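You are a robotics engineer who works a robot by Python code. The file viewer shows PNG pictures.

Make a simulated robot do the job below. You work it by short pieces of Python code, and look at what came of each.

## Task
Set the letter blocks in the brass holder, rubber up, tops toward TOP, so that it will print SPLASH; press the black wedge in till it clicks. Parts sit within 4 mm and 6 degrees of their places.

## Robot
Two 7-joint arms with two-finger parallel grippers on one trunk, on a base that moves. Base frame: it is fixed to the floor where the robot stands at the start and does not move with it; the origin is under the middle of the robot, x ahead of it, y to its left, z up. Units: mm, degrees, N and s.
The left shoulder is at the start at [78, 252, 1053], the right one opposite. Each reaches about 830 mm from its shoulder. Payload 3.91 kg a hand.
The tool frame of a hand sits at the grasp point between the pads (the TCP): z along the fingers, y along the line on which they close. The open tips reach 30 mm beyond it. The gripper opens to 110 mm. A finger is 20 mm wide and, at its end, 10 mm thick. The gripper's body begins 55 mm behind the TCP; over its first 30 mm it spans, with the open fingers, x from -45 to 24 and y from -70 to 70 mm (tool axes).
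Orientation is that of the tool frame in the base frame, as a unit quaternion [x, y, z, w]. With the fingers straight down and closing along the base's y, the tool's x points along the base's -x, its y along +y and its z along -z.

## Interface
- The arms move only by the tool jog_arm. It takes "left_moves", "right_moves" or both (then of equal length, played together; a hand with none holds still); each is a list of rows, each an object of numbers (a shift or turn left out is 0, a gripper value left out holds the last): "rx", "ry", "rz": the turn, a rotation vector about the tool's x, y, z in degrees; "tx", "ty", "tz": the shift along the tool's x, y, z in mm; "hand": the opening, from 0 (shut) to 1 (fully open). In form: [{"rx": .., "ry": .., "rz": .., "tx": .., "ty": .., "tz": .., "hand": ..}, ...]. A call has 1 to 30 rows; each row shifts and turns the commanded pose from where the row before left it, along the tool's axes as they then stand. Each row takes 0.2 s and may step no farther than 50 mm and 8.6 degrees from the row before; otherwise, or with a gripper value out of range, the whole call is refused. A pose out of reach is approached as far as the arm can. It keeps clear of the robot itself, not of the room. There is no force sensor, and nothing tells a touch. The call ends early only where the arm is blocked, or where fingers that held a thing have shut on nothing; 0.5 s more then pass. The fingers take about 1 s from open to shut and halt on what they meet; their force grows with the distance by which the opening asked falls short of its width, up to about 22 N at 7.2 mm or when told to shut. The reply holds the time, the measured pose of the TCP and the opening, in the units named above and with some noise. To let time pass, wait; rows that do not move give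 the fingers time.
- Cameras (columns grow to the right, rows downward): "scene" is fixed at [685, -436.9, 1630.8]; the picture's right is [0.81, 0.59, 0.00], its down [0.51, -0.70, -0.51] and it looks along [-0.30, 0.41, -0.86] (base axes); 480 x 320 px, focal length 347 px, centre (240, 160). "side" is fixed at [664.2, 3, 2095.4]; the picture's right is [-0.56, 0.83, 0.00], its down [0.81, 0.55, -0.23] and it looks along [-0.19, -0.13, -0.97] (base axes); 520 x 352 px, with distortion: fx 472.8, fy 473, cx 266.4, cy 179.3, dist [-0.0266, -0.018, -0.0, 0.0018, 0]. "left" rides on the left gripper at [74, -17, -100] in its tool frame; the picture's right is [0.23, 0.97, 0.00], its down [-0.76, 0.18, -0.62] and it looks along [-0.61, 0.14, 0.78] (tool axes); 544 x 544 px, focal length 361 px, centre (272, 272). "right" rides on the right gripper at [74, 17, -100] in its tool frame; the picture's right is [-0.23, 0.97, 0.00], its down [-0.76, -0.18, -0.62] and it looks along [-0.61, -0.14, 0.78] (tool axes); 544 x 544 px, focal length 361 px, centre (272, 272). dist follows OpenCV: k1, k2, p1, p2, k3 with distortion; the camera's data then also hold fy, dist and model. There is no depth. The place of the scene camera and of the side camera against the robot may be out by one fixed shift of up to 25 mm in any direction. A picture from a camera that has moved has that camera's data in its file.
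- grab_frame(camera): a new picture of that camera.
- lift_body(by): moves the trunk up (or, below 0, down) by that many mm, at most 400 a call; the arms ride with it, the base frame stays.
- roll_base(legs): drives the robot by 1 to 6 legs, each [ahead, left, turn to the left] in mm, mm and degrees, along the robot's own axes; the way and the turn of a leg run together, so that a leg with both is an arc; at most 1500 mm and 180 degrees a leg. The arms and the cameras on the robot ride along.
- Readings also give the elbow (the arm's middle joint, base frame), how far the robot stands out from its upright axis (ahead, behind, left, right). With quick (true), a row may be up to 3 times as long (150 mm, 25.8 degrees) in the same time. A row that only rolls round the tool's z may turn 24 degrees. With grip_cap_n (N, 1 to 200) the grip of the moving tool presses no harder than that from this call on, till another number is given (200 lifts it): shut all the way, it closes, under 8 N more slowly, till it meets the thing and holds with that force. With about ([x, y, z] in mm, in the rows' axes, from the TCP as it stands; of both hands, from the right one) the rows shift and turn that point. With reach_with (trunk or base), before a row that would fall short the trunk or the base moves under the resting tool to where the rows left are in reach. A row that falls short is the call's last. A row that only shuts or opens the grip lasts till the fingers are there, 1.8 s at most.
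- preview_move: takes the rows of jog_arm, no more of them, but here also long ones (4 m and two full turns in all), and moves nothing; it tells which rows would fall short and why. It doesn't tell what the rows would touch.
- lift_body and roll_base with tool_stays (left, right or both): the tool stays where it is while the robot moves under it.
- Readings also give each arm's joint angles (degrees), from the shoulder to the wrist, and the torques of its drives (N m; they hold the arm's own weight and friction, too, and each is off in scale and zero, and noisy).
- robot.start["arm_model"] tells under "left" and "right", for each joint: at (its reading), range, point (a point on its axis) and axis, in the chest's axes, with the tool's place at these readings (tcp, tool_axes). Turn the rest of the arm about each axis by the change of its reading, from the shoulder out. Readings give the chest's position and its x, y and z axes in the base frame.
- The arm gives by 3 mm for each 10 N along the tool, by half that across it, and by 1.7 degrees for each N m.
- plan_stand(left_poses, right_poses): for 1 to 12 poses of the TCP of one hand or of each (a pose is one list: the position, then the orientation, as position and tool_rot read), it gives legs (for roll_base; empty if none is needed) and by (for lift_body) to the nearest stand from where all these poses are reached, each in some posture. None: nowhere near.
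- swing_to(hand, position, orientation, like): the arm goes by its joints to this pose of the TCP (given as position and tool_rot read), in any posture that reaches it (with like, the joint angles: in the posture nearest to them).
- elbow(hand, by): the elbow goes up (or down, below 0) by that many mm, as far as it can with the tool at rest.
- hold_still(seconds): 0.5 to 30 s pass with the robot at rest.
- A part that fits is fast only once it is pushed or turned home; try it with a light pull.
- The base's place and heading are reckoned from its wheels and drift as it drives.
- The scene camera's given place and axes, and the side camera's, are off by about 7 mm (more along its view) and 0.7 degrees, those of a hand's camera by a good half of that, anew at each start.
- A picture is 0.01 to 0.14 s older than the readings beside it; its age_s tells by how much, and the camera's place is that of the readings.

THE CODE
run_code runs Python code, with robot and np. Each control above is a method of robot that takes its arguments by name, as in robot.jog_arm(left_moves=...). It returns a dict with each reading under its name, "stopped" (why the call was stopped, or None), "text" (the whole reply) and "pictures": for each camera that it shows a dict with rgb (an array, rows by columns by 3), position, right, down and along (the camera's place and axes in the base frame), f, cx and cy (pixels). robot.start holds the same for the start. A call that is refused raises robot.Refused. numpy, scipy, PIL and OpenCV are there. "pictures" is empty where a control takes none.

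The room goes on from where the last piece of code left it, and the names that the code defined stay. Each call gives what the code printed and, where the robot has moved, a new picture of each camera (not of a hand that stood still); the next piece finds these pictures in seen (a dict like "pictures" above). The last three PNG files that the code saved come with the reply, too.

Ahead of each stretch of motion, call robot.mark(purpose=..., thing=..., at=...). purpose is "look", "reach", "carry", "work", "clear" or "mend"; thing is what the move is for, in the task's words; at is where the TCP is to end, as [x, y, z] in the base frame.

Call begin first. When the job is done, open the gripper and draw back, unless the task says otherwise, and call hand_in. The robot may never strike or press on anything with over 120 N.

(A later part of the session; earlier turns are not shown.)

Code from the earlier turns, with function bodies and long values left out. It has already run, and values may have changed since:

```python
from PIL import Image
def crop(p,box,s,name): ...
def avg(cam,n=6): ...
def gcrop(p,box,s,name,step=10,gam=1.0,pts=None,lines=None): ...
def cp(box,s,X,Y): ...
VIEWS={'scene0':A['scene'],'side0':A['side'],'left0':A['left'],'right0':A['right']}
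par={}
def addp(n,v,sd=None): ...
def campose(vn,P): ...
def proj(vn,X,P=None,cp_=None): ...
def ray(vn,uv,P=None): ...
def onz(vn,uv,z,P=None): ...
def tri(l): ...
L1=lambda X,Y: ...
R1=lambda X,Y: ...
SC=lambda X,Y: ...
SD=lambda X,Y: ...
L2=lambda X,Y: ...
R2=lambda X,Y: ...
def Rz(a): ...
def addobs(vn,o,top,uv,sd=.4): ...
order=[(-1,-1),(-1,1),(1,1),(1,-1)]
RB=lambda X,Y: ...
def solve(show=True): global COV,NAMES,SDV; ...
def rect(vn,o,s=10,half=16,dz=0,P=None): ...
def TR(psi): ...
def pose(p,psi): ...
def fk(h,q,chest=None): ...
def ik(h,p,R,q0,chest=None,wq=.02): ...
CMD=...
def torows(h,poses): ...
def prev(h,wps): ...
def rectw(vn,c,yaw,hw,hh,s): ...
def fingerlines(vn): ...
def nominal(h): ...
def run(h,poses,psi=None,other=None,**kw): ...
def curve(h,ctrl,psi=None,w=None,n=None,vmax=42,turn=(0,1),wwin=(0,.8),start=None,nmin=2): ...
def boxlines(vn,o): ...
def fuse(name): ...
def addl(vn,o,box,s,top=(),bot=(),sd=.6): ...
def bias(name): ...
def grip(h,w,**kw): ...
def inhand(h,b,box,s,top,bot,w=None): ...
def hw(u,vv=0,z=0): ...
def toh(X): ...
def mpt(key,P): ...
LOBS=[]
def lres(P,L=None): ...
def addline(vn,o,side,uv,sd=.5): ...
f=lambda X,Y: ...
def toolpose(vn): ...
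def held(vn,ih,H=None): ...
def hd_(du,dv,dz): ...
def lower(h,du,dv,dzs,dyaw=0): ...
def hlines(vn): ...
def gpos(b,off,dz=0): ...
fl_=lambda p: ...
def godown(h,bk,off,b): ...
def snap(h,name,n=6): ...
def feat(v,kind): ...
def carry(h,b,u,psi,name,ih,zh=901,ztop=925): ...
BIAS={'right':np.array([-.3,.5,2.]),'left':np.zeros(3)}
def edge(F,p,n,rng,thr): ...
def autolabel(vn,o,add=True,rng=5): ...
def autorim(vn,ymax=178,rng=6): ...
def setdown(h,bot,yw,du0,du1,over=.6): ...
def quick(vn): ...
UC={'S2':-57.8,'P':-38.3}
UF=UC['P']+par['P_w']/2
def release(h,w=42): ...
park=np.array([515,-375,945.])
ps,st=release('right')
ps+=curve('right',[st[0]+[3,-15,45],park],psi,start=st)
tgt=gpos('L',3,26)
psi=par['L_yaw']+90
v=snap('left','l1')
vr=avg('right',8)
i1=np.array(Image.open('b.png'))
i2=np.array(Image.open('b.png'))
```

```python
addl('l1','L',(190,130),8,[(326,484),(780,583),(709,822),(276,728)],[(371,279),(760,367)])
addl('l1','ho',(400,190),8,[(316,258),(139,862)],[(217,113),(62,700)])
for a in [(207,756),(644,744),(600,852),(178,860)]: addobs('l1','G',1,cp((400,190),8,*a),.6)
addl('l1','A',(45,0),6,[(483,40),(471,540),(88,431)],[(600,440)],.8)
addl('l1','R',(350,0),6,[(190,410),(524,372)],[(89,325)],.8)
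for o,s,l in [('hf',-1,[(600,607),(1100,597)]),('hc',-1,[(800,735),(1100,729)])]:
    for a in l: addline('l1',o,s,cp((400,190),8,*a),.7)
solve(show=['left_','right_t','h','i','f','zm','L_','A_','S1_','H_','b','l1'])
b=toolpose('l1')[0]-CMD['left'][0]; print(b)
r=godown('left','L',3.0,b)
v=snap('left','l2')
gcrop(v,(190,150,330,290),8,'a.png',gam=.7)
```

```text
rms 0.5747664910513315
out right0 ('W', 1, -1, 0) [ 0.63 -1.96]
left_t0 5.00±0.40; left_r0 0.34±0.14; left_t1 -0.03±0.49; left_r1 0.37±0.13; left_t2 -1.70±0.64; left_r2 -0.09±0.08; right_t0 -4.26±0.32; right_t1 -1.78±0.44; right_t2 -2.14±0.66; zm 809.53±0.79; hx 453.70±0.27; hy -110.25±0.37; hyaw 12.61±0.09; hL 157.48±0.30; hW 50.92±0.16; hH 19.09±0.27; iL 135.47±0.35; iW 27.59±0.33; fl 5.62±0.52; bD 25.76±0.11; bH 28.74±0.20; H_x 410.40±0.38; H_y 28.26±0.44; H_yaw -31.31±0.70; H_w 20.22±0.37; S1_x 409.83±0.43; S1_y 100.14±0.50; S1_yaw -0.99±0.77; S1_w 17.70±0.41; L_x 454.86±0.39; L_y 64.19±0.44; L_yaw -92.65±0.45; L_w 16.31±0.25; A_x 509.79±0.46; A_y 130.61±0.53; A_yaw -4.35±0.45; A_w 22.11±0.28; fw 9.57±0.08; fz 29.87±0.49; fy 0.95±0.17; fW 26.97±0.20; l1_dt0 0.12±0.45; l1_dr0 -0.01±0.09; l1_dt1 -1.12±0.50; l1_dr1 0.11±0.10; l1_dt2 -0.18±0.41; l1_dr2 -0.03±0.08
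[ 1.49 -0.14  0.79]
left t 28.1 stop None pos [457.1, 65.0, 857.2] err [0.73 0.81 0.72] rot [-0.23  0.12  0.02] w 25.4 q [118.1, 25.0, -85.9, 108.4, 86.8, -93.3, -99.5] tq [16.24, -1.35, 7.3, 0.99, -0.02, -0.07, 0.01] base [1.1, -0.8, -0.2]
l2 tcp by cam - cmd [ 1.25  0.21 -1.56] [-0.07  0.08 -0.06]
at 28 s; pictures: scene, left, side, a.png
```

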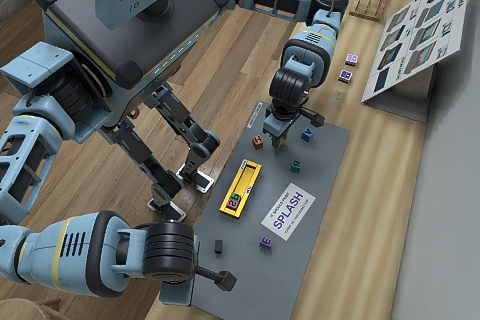

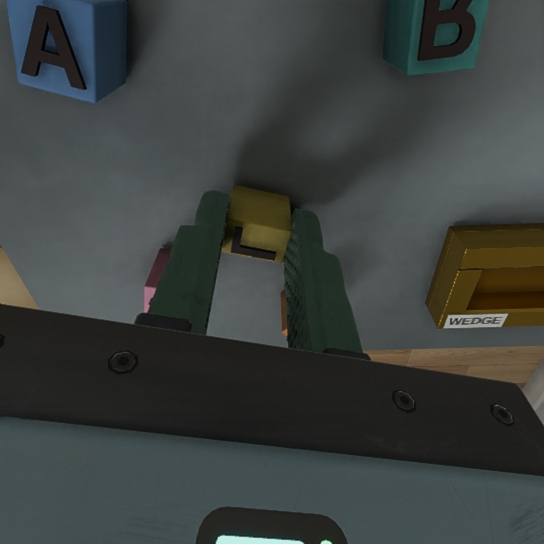

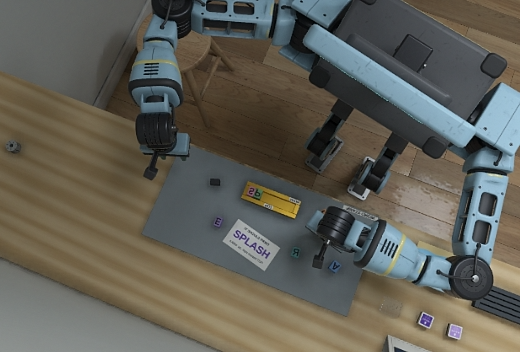

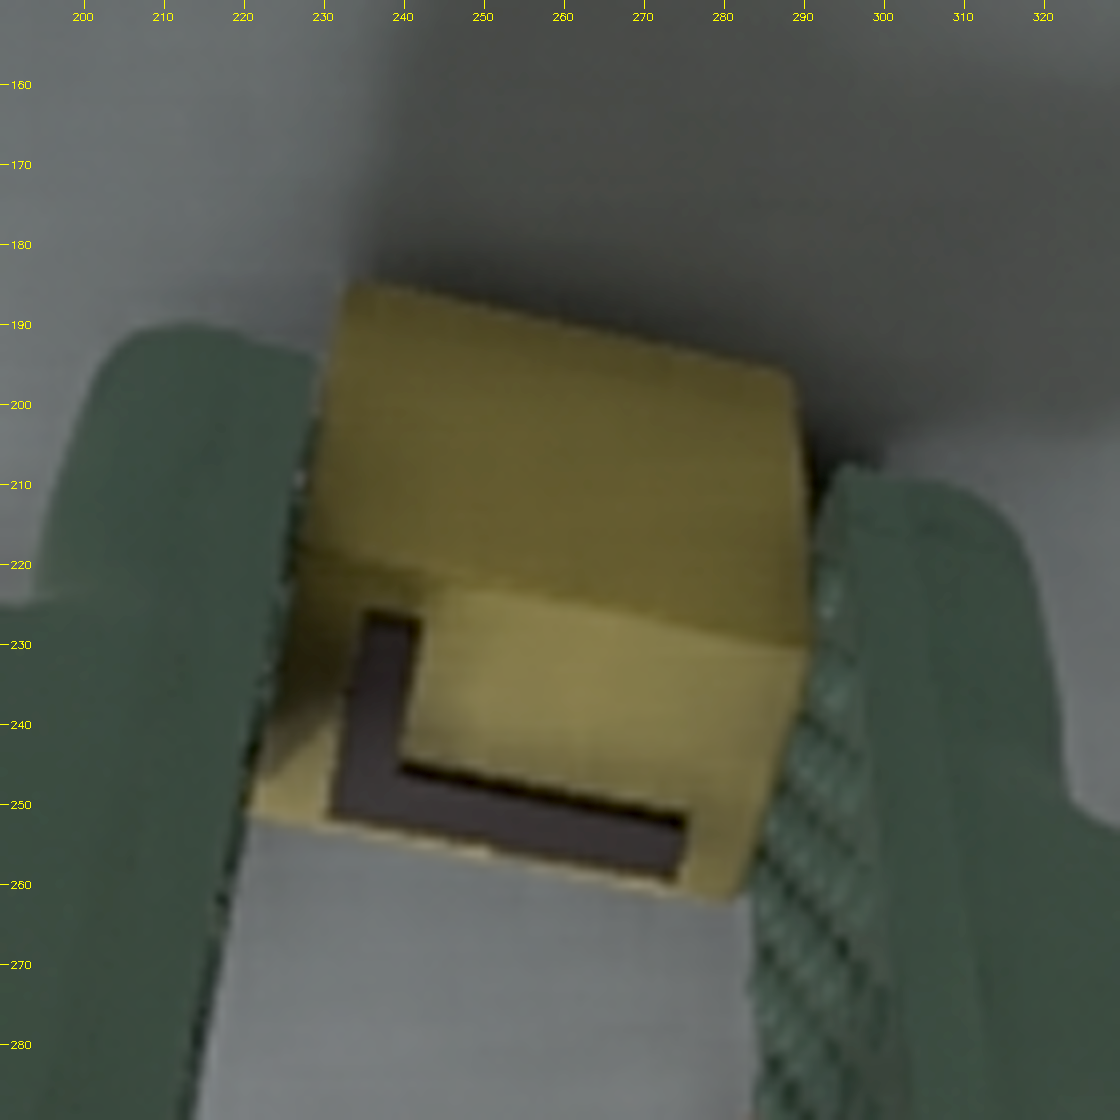

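```python
def autolabel(vn,o,add=True,rng=5,ymax=178):
    v=VIEWS[vn]; F=feat(v,'blue'); ks=[(o,*s,1) for s in order]; uv=proj(vn,np.array([mpt(k,par) for k in ks])); c=uv.mean(0); out=[]
    for i in range(4):
        a,b=uv[i],uv[(i+1)%4]; d=(b-a)/np.linalg.norm(b-a); n=np.array([-d[1],d[0]]); n*=np.sign(n@(c-a))
        for s in (.25,.5,.75):
            e=edge(F,a+(b-a)*s,n,rng,15)
            if e is not None and e[1]<ymax: out.append((vn,ks[i],ks[(i+1)%4],e,.6))
    if add: LOBS.extend(out)
    print(vn,o,len(out),(lres(par,out)*.6).round(1))
IHA={'L':('left','L',(190,150),8,[(290,545),(815,645),(742,905),(243,813)],[(345,277),(795,371)]),
'P':('right','P',(220,150),8,[(214,654),(738,552),(792,872),(303,955)],[(246,378),(700,283)]),
'S2':('right','S2',(220,150),8,[(193,600),(726,490),(778,806),(288,889)],[(228,335),(694,234)])}
ih=inhand(*IHA['L'])
r=carry('left','L',UF+3.5+par['L_w']/2,par['hyaw']+90,'letter block L',ih,zh=902)
v=snap('left','l3'); autolabel('l3','T'); autolabel('l3','G'); autorim('l3')
gcrop(v,(150,0,390,300),4,'a.png',gam=.7,lines=hlines('l3'))
```

```text
in hand [-2.51  0.01 18.76  0.44 -0.37] rms 0.5243318337562883
left t 31.7 stop None pos [457.6, -125.4, 902.1] err [ 0.69 -0.8   0.1 ] rot [ 0.02 -0.16 -0.11] w 25.4 q [125.7, -7.7, -86.4, 77.9, 91.8, -93.7, 8.2] tq [16.6, -0.52, 6.88, 0.19, -0.04, -0.12, -0.07] base [1.1, -0.8, -0.2]
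l3 tcp by cam - cmd [ 1.65 -1.05  0.24] [ 0.04 -0.32 -0.12]
l3 T 9 [ 1.   1.2  1.  -0.2 -0.  -0.  -1.1  3.3 -1. ]
l3 G 4 [-2.2  0.9  1.   0.8]
l3 rim 14 [1.5 1.5 1.7 1.5 1.7 1.8 1.7 2.  1.  1.3 1.5 1.5 1.5 1.5]
at 32 s; pictures: scene, left, side, a.png
```

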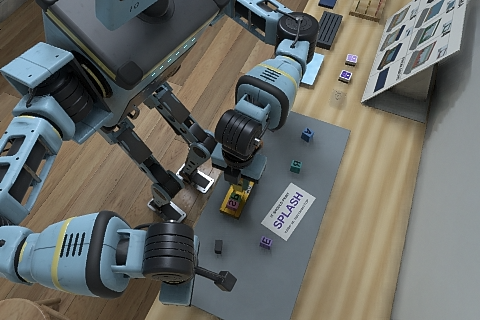

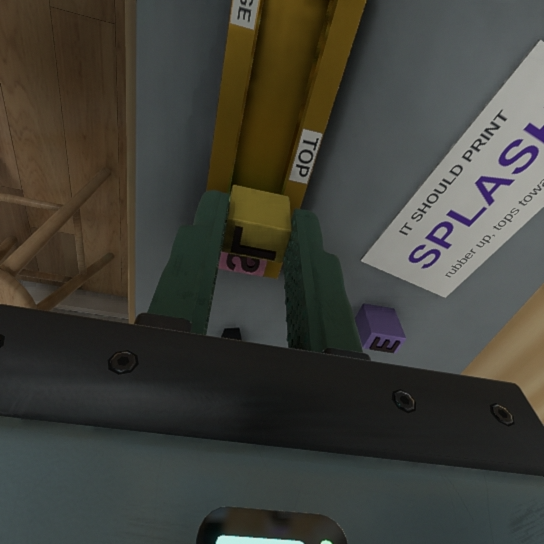

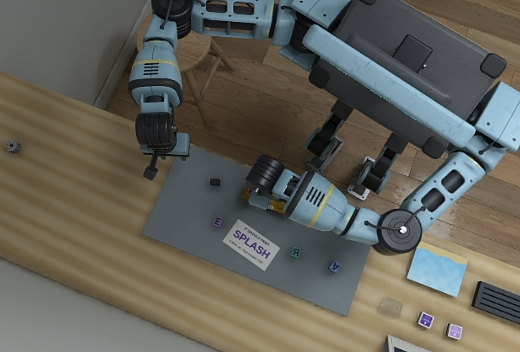

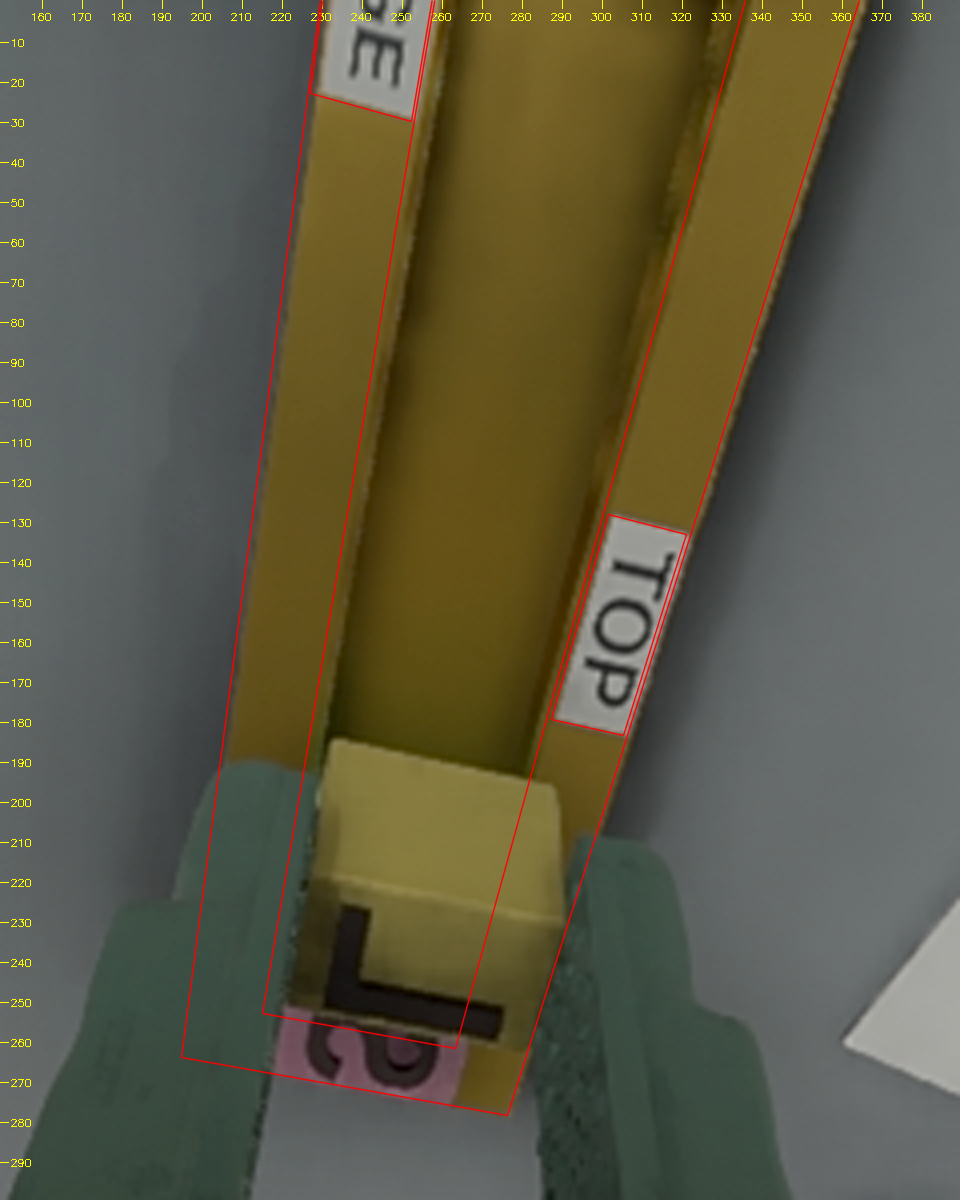

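```python
def locate(vn):
    quick(vn); L=[l for l in LOBS if l[0]==vn]; e=lres(par,L)
    bad=[id(l) for l,x in zip(L,e) if abs(x*l[4])>1.5]
    if bad: LOBS[:]=[l for l in LOBS if id(l) not in bad]; quick(vn)
locate('l3')
held('r8',inhand(*IHA['P']))
bot,yw=held('l3',ih); gap=bot[0]-par['L_w']/2-UF; print('gap',gap)
assert 1<gap<5 and abs(bot[1])<2.5 and abs(yw)<1.5
r=setdown('left',bot,yw*.7,2.2-gap,-1.9)
v=snap('left','l4'); autolabel('l4','T'); autolabel('l4','G'); autorim('l4'); locate('l4')
bot,yw=held('l4',ih); print('gap',bot[0]-par['L_w']/2-UF)
gcrop(v,(190,160,330,330),7,'a.png',gam=.6)
```

```text
l3 [-0.49 -0.23  0.3  -0.01  0.01 -0.09] rms 1.31
l3 [-0.49 -0.26  0.16 -0.   -0.01 -0.07] rms 0.38
in hand [-2.61  0.13 18.33  0.08  0.59] rms 0.7537802259271584
top [-38.44  -0.63  35.36] bottom [-38.36  -0.56   6.62] yaw -0.26 tcp-cmd [0.43 0.48 2.87]
top [-18.54   0.39  74.03] bottom [-18.34   0.49  45.29] yaw 0.31 tcp-cmd [ 0.6  -1.21  0.32]
gap 2.37849154692271
left t 33.3 stop None pos [456.6, -128.1, 862.6] err [-0.29 -1.36  0.87] rot [-0.04 -0.41  0.04] w 25.4 q [121.9, -8.0, -89.0, 77.9, 88.5, -90.9, 8.3] tq [16.12, -2.64, 6.88, 0.63, 0.18, -0.06, 0.02] base [1.1, -0.8, -0.2]
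l4 tcp by cam - cmd [ 1.05 -1.74  0.69] [ 0.11 -0.43  0.01]
l4 T 5 [ 0.7  0.2  0.2  0.2 -0.8]
l4 G 3 [1. 1. 1.]
l4 rim 11 [1.2 1.  1.3 1.3 1.5 1.5 0.8 0.8 0.8 1.  1. ]
l4 [-0.26 -0.23 -0.06  0.01  0.01 -0.07] rms 0.45
top [-21.12  -0.62  34.19] bottom [-20.93  -0.42   5.45] yaw 0.23 tcp-cmd [ 0.14 -1.82  0.75]
gap -0.21136384485569693
at 33 s; pictures: scene, left, side, a.png
```

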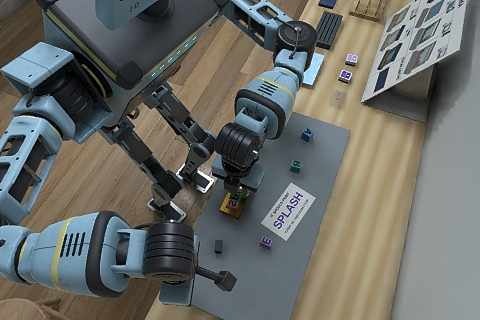

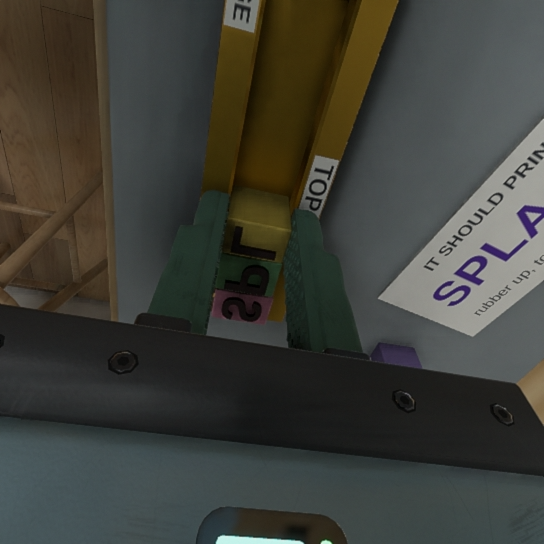

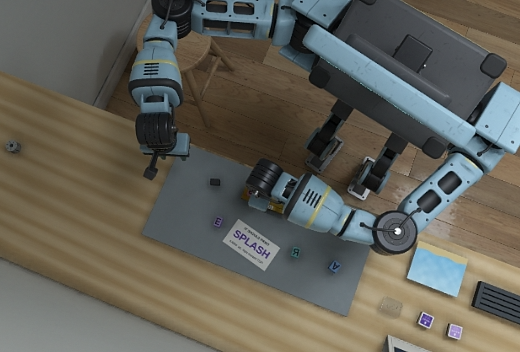

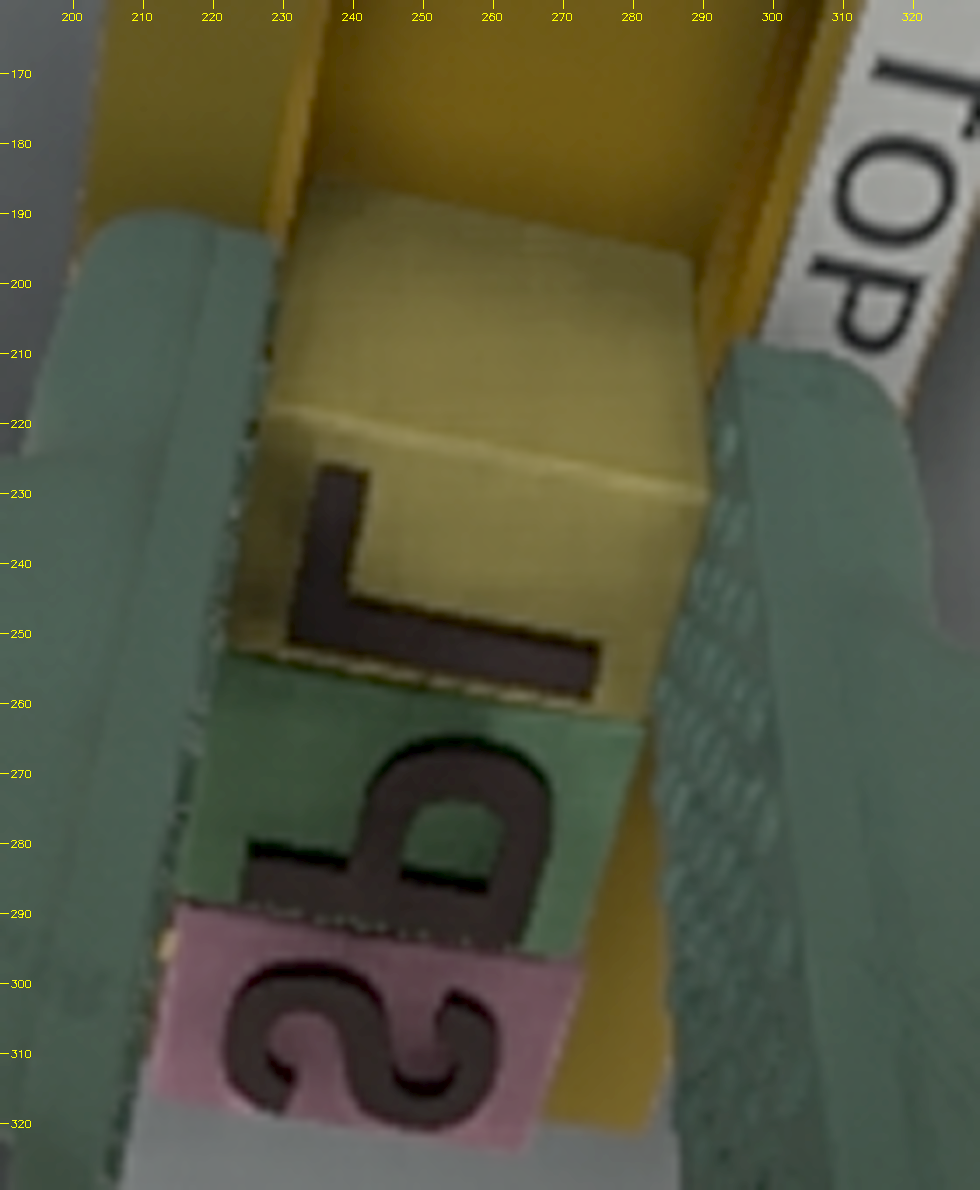

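```python
UC['L']=-20.8; UF=UC['L']+par['L_w']/2
def nextpick(h,prevname,b,name,off,psi,bias,dz=22):
    ps,st=release(h)
    robot.mark(purpose='clear',thing=prevname,at=fl_(st[0])); run(h,ps)
    robot.mark(purpose='reach',thing=name,at=fl_(gpos(b,off)))
    tgt=gpos(b,off,dz)-bias; p0=CMD[h][0]; d=tgt-p0; d[2]=0; d/=np.linalg.norm(d)
    return run(h,curve(h,[np.r_[p0[:2],908]+15*d,np.r_[tgt[:2],908]-8*d,tgt],psi),psi)
r=nextpick('left','letter block L','A','letter block A',1,par['A_yaw']+90,np.array([1,0,.3]))
v=snap('left','l5')
gcrop(v,(190,130,330,270),8,'a.png',gam=.7,lines=boxlines('l5','A'))
```

```text
left t 34.5 stop None pos [456.2, -128.3, 887.8] err [-0.69 -1.56  2.07] rot [-0.41  0.04 -0.05] w 41.9 q [124.6, -7.9, -87.8, 77.7, 91.4, -92.0, 8.1] tq [17.35, -1.92, 7.12, 0.26, 0.06, -0.22, 0.05] base [1.1, -0.8, -0.2]
left t 36.7 stop None pos [507.5, 131.3, 879.8] err [-1.37 -0.31  0.83] rot [-0.16  0.01 -0.43] w 41.9 q [122.4, 33.3, -86.6, 103.1, 90.4, -93.0, -24.8] tq [17.31, -1.67, 7.54, 0.43, 0.12, -0.25, -0.01] base [1.1, -0.8, -0.2]
l5 tcp by cam - cmd [-1.88 -0.27  0.71] [-0.12 -0.12 -0.27]
at 37 s; pictures: scene, left, side, a.png
```

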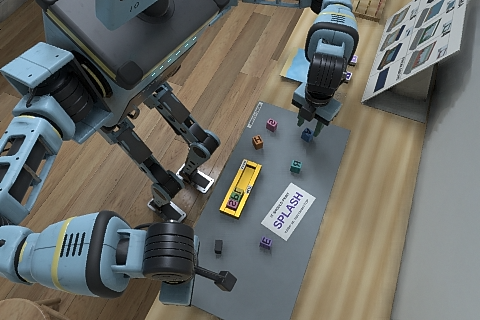

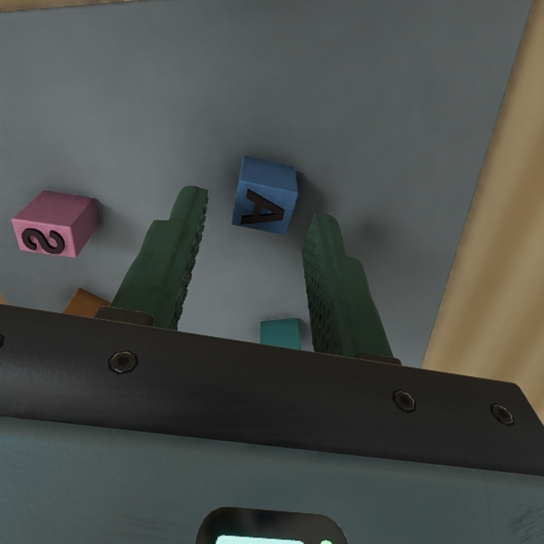

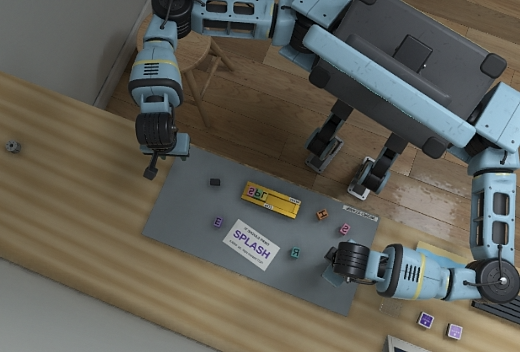

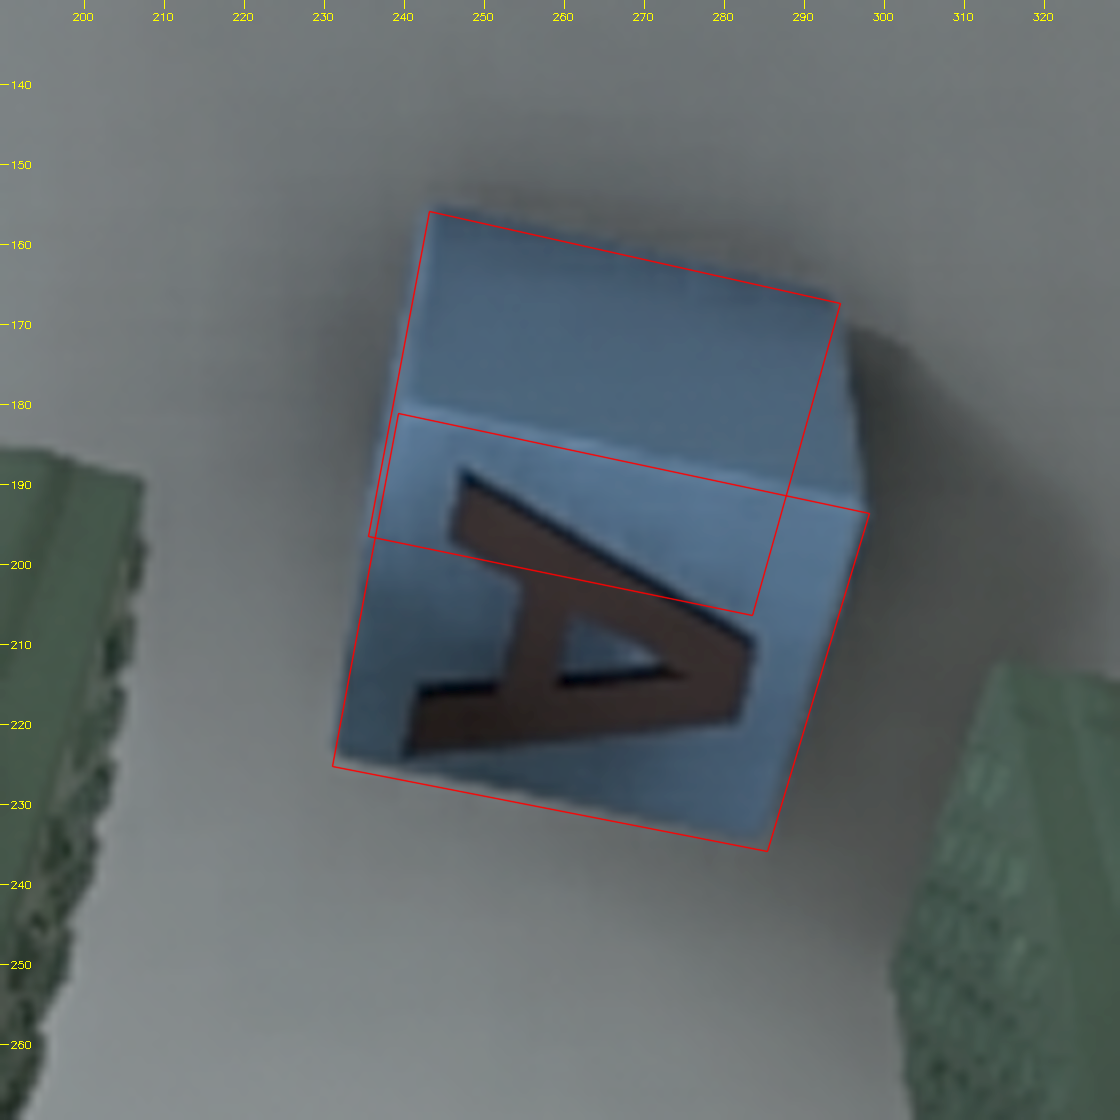

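```python
addl('l5','A',(190,130),8,[(392,398),(868,500),(764,842),(331,756)],[(427,200),(838,297)])
quick('l5')
gcrop(v,(0,180,110,270),10,'b.png',gam=.7,lines=boxlines('l5','S1'))
b=toolpose('l5')[0]-CMD['left'][0]; print(b)
r=godown('left','A',1.0,b)
v=snap('left','l6')
gcrop(v,(190,150,330,290),8,'a.png',gam=.6)
Image.fromarray(np.hstack([rect('l5','S1',12,dz=1.3),rect('left0','S1',12,dz=1.3),rect('r1','S2',12,dz=1.3),rect('left0','H',12,dz=1.3)])).save('c.png')
```

```text
l5 [ 0.19 -0.47  0.18 -0.03  0.01 -0.  ] rms 0.4
[-1.51 -0.83  1.  ]
left t 38.7 stop None pos [511.3, 131.7, 857.1] err [-0.08 -0.74  0.83] rot [-0.08  0.08 -0.43] w 24.8 q [120.2, 33.1, -87.6, 102.3, 88.1, -91.3, -25.6] tq [17.5, -1.53, 7.08, 0.38, 0.02, -0.18, 0.04] base [1.1, -0.8, -0.2]
l6 tcp by cam - cmd [-0.49  0.65  0.91] [ 0.02 -0.05 -0.25]
at 39 s; pictures: scene, left, side, b.png, a.png, c.png
```

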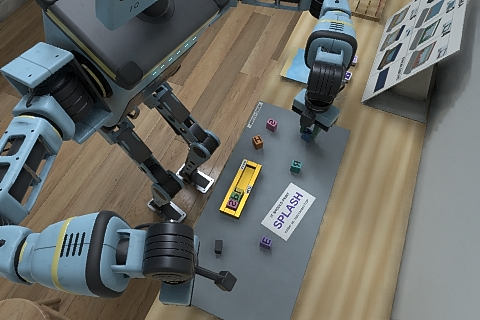

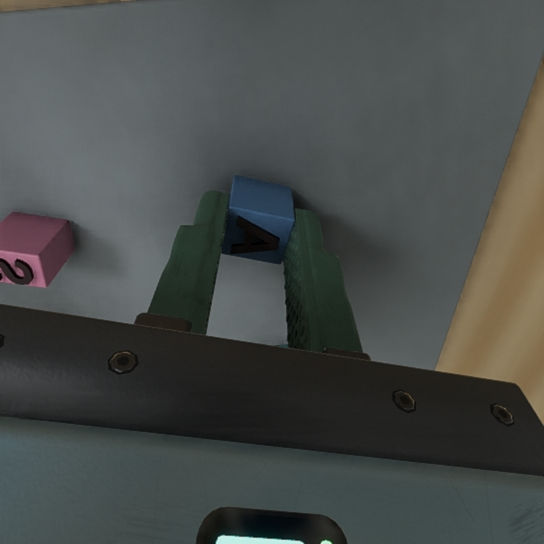

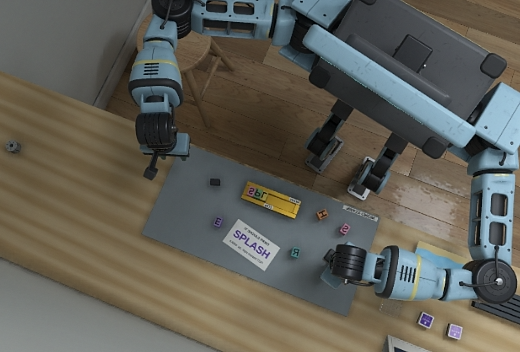

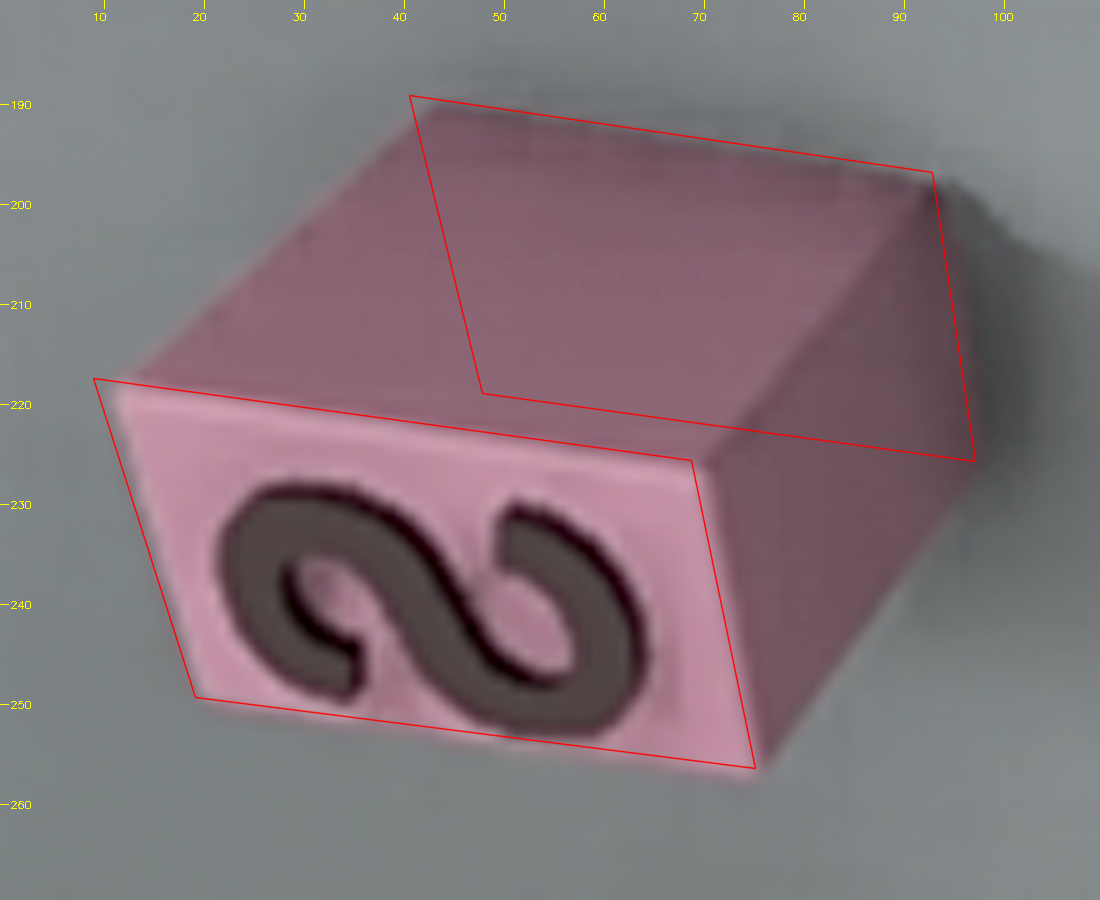

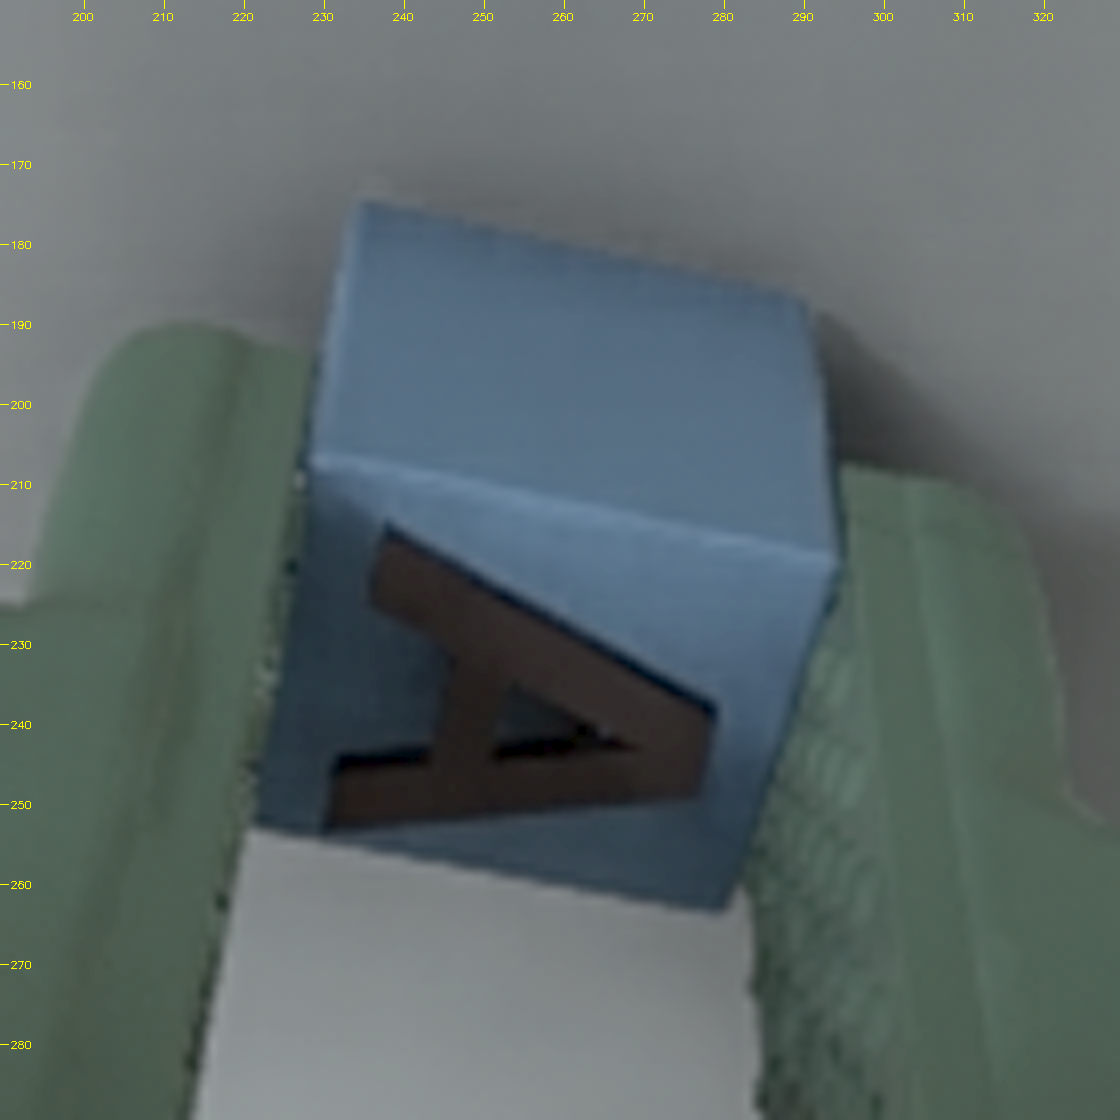

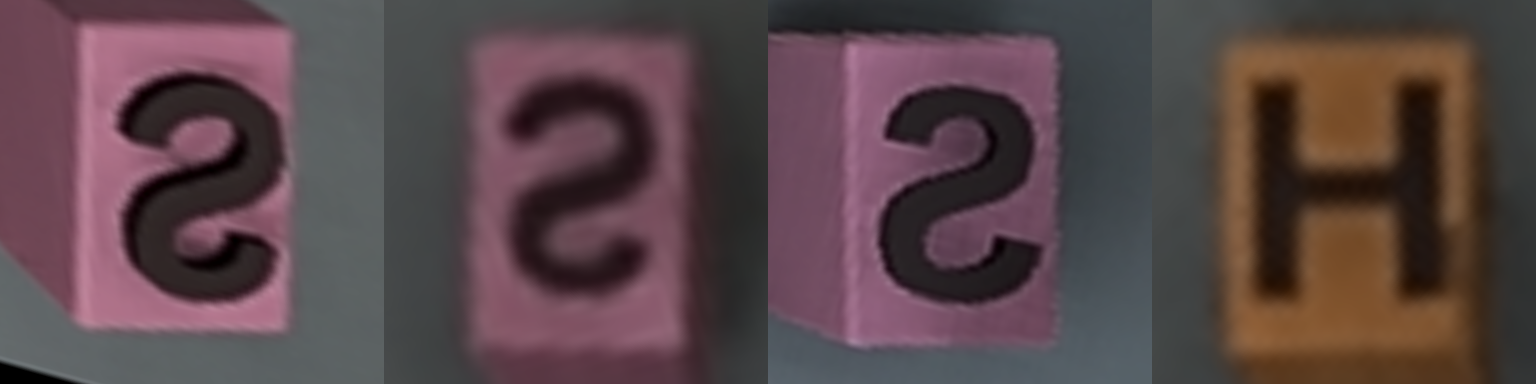

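```python
addl('l5','S1',(0,180),10,[(107,384),(706,467),(762,781),(201,706)],[(428,103),(940,180),(981,470)],.7)
IHA['A']=('left','A',(190,150),8,[(308,452),(843,558),(724,916)],[(354,197),(806,301)])
ih=inhand(*IHA['A'])
BIAS['left']=np.array([.5,-1,.4])
r=carry('left','A',UF+2.8+par['A_w']/2,par['hyaw']+90,'letter block A',ih,zh=902)
v=snap('left','l7'); autolabel('l7','T',ymax=200); autolabel('l7','G'); autorim('l7'); locate('l7')
bot,yw=held('l7',ih); gap=bot[0]-par['A_w']/2-UF; print('gap',gap)
gcrop(v,(150,0,390,330),4,'a.png',gam=.7,lines=hlines('l7'))
```

```text
in hand [-0.92 -0.18 19.45 -0.09 -0.01] rms 0.48491102024167027
left t 41.0 stop None pos [453.3, -108.2, 900.6] err [ 0.57 -1.03 -1.  ] rot [ 0.25 -0.05 -0.27] w 24.8 q [125.5, -4.6, -86.5, 82.3, 92.1, -93.8, 9.4] tq [16.84, -1.22, 6.96, -0.34, -0.09, -0.13, -0.04] base [1.1, -0.8, -0.2]
l7 tcp by cam - cmd [ 0.6   0.21 -0.44] [ 0.23 -0.06 -0.17]
l7 T 6 [-0.2 -1.5 -1.5 -1.5 -0.   0.2]
l7 G 9 [ 1.   1.   0.8 -0.8  0.5  0.5  2.2  2.3  2.3]
l7 rim 13 [ 0.3  0.5  0.3  0.7  0.5  0.5 -0.  -0.2 -0.2  0.   0.  -0.  -0. ]
l7 [ 0.01 -0.57  0.48 -0.04  0.01 -0.05] rms 0.53
top [ 1.19 -0.05 72.43] bottom [ 1.24 -0.   43.69] yaw -0.17 tcp-cmd [ 0.61 -1.05 -0.18]
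gap 2.8266632572026698
at 41 s; pictures: scene, left, side, a.png
```

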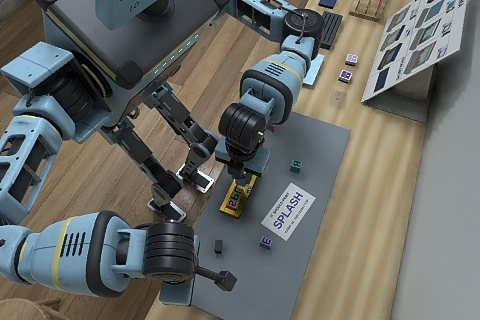

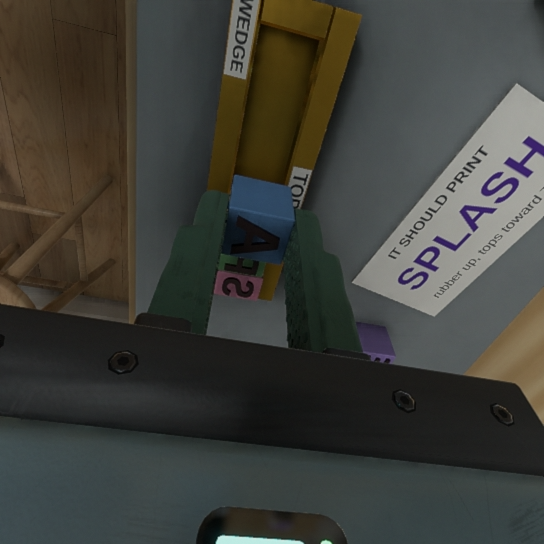

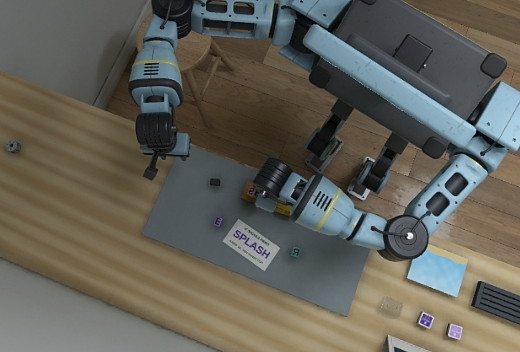

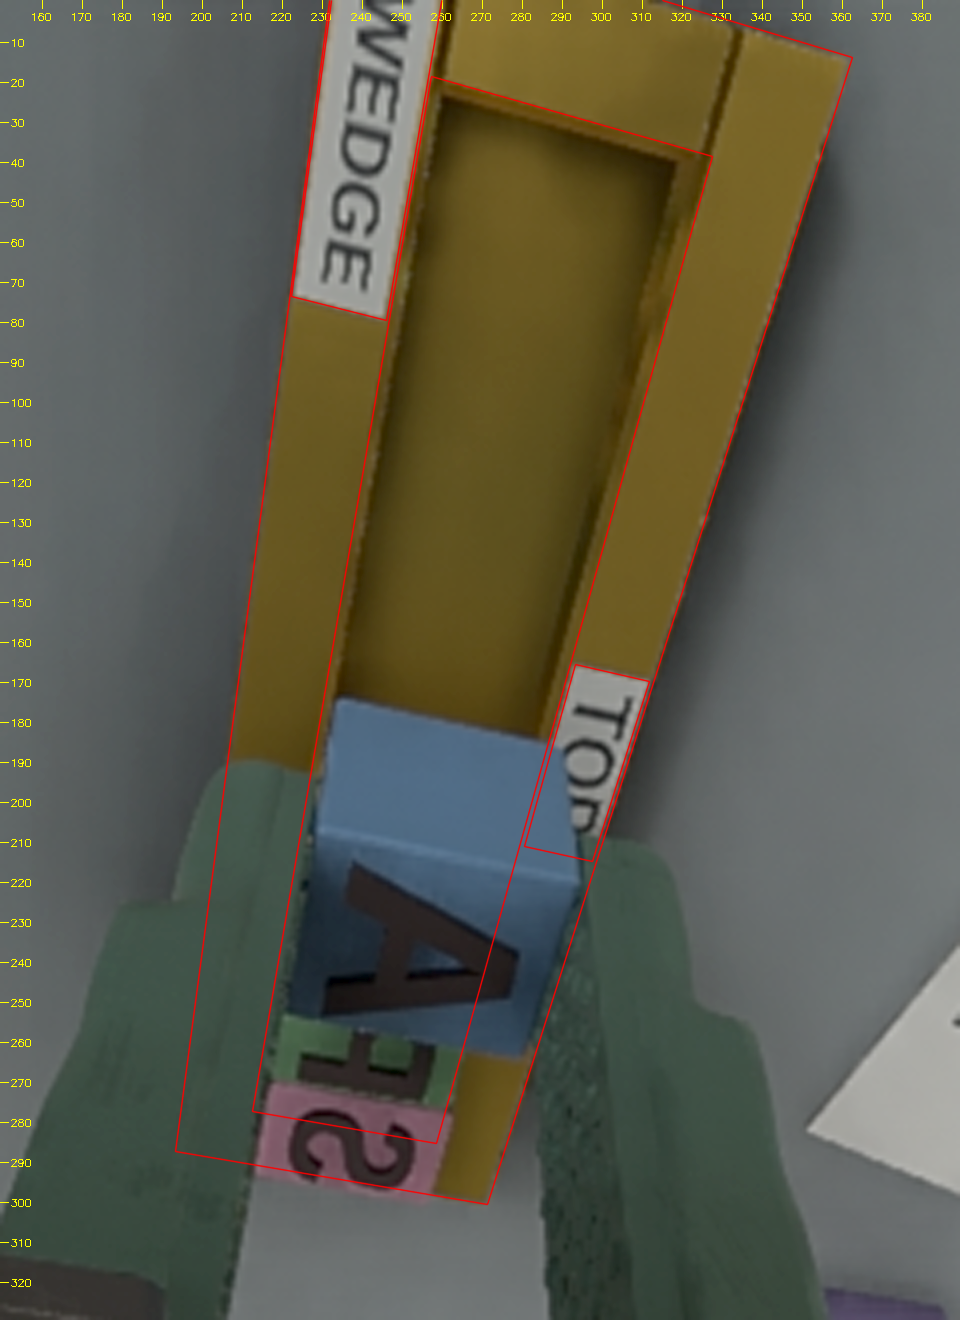

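```python
r=setdown('left',bot-[0,.3,0],yw*.7,2.3-gap,-1.5)
v=snap('left','l8'); autolabel('l8','G'); autorim('l8'); locate('l8')
bot,yw=held('l8',ih); print('gap',bot[0]-par['A_w']/2-UF)
gcrop(v,(190,160,330,340),7,'a.png',gam=.6)
zq=858
ps1=gpos('S1',-2.5); pp=hw(22,0,0)
print(ps1,pp)
prev('left',[(CMD['left'][0]+[0,0,45],102.6),(ps1+[0,0,45],89),(ps1,89),(ps1+[0,0,55],89),([pp[0],pp[1],910],-77.4),([pp[0],pp[1]-4,862],-77.4),([pp[0],pp[1],910],-77.4),(gpos('H',2,45),58.7),(gpos('H',2),58.7)])
```

```text
left t 42.6 stop None pos [453.4, -109.9, 863.1] err [-0.07 -0.82  0.17] rot [ 0.25 -0.05 -0.47] w 24.8 q [122.6, -4.7, -89.9, 82.3, 89.8, -90.3, 9.3] tq [17.18, -1.03, 7.0, 0.5, -0.05, -0.25, 0.05] base [1.1, -0.8, -0.2]
l8 tcp by cam - cmd [ 0.77 -1.2   0.21] [ 0.27 -0.11 -0.44]
l8 G 9 [0.5 0.2 0.1 1.8 1.7 1.5 0.  0.  0.2]
l8 rim 10 [-0.3 -0.2 -0.5 -0.2 -1.  -1.  -1.  -1.  -1.  -1. ]
l8 [ 0.18  0.13  0.53 -0.    0.    0.01] rms 0.78
top [-0.64  0.18 34.67] bottom [-0.57  0.26  5.92] yaw -0.34 tcp-cmd [ 0.49 -0.9   0.72]
gap 1.0253931697509575
[409.79  97.64 857.27] [448.9  -88.78   0.  ]
left 11 every row is in reach
at 43 s; pictures: scene, left, side, a.png
```

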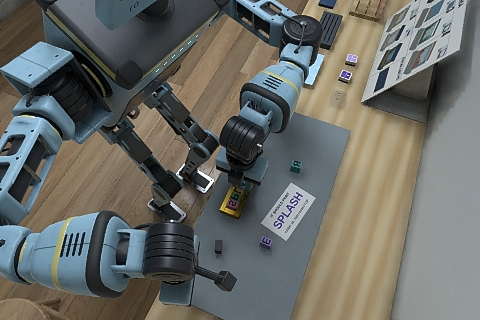

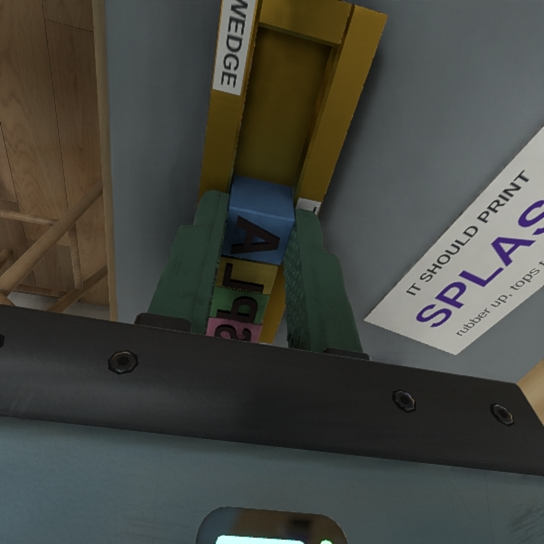

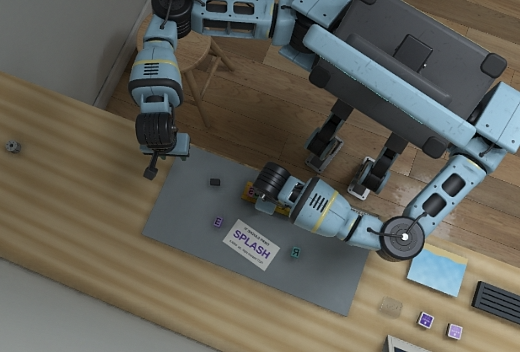

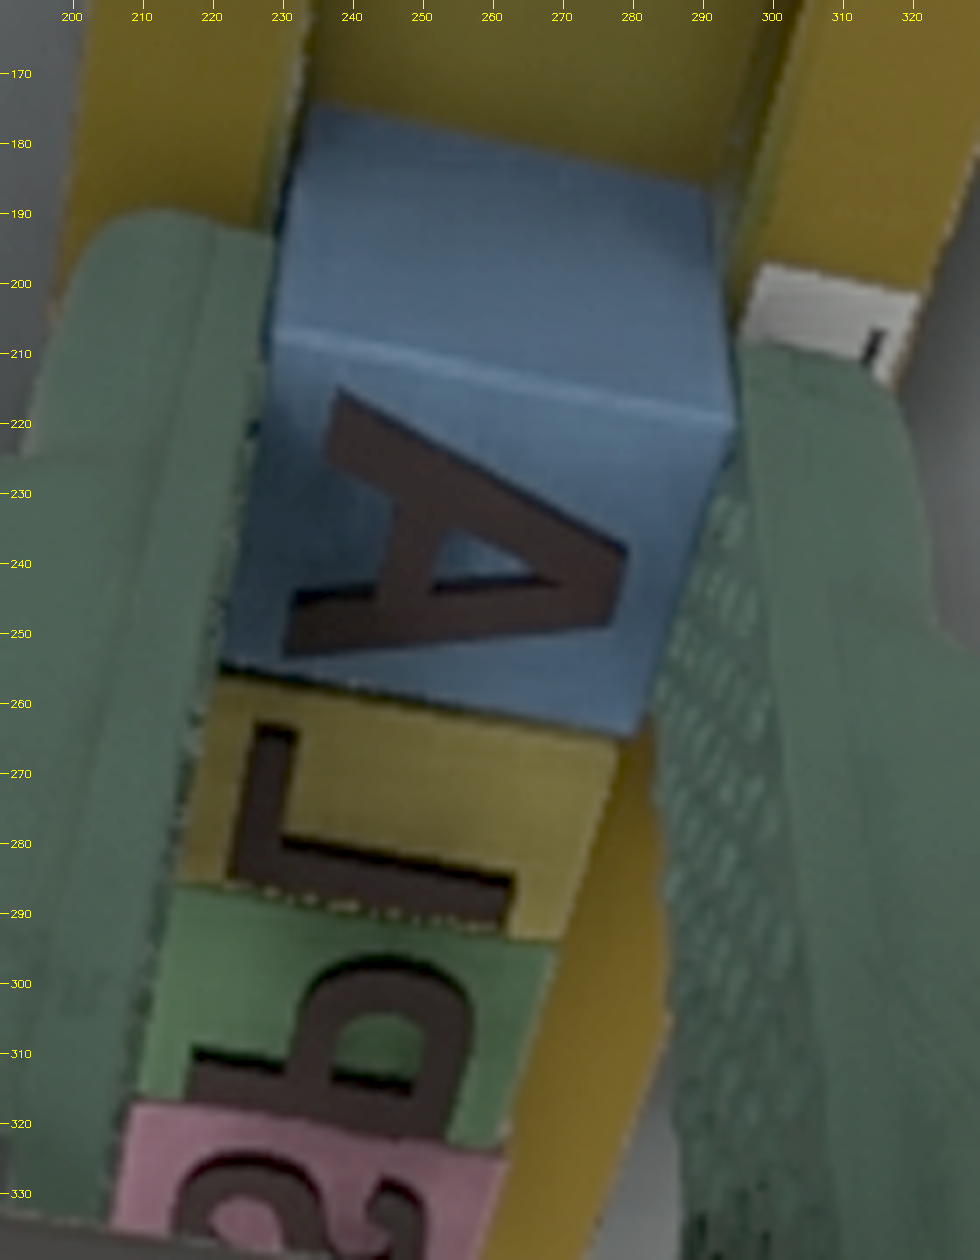

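```python
r=lower('left',-.9,0,[.6],.3)
UC['A']=-1.3; UF=UC['A']+par['A_w']/2
r=nextpick('left','letter block A','S1','letter block S',-2.5,par['S1_yaw']+90.3,np.array([-1,0,.6]))
v=snap('left','l9')
gcrop(v,(190,130,330,270),8,'a.png',gam=.7,lines=boxlines('l9','S1'))
```

```text
left t 43.1 stop None pos [453.1, -110.8, 863.4] err [-0.57 -0.84  1.07] rot [ 0.09 -0.07 -0.04] w 24.8 q [122.6, -4.9, -89.9, 82.0, 89.8, -90.3, 9.8] tq [17.24, -2.05, 6.9, 0.68, -0.05, -0.15, 0.06] base [1.1, -0.8, -0.2]
left t 44.4 stop None pos [453.5, -112.5, 887.3] err [-0.17 -2.54  0.97] rot [ 0.09 -0.07 -0.04] w 42.3 q [124.5, -5.0, -87.8, 82.0, 91.3, -92.5, 10.0] tq [17.5, -1.54, 7.2, 0.05, 0.06, -0.3, 0.04] base [1.1, -0.8, -0.2]
left t 46.2 stop None pos [412.5, 96.0, 876.7] err [ 1.71 -1.64 -1.97] rot [ 0.08 -0.08  0.04] w 42.3 q [122.3, 31.7, -87.2, 120.8, 90.9, -92.4, -1.6] tq [14.98, -1.65, 6.98, 0.08, -0.05, -0.2, 0.04] base [1.1, -0.8, -0.2]
l9 tcp by cam - cmd [ 2.34 -2.1  -0.99] [ 0.05 -0.15  0.19]
at 46 s; pictures: scene, left, side, a.png
```

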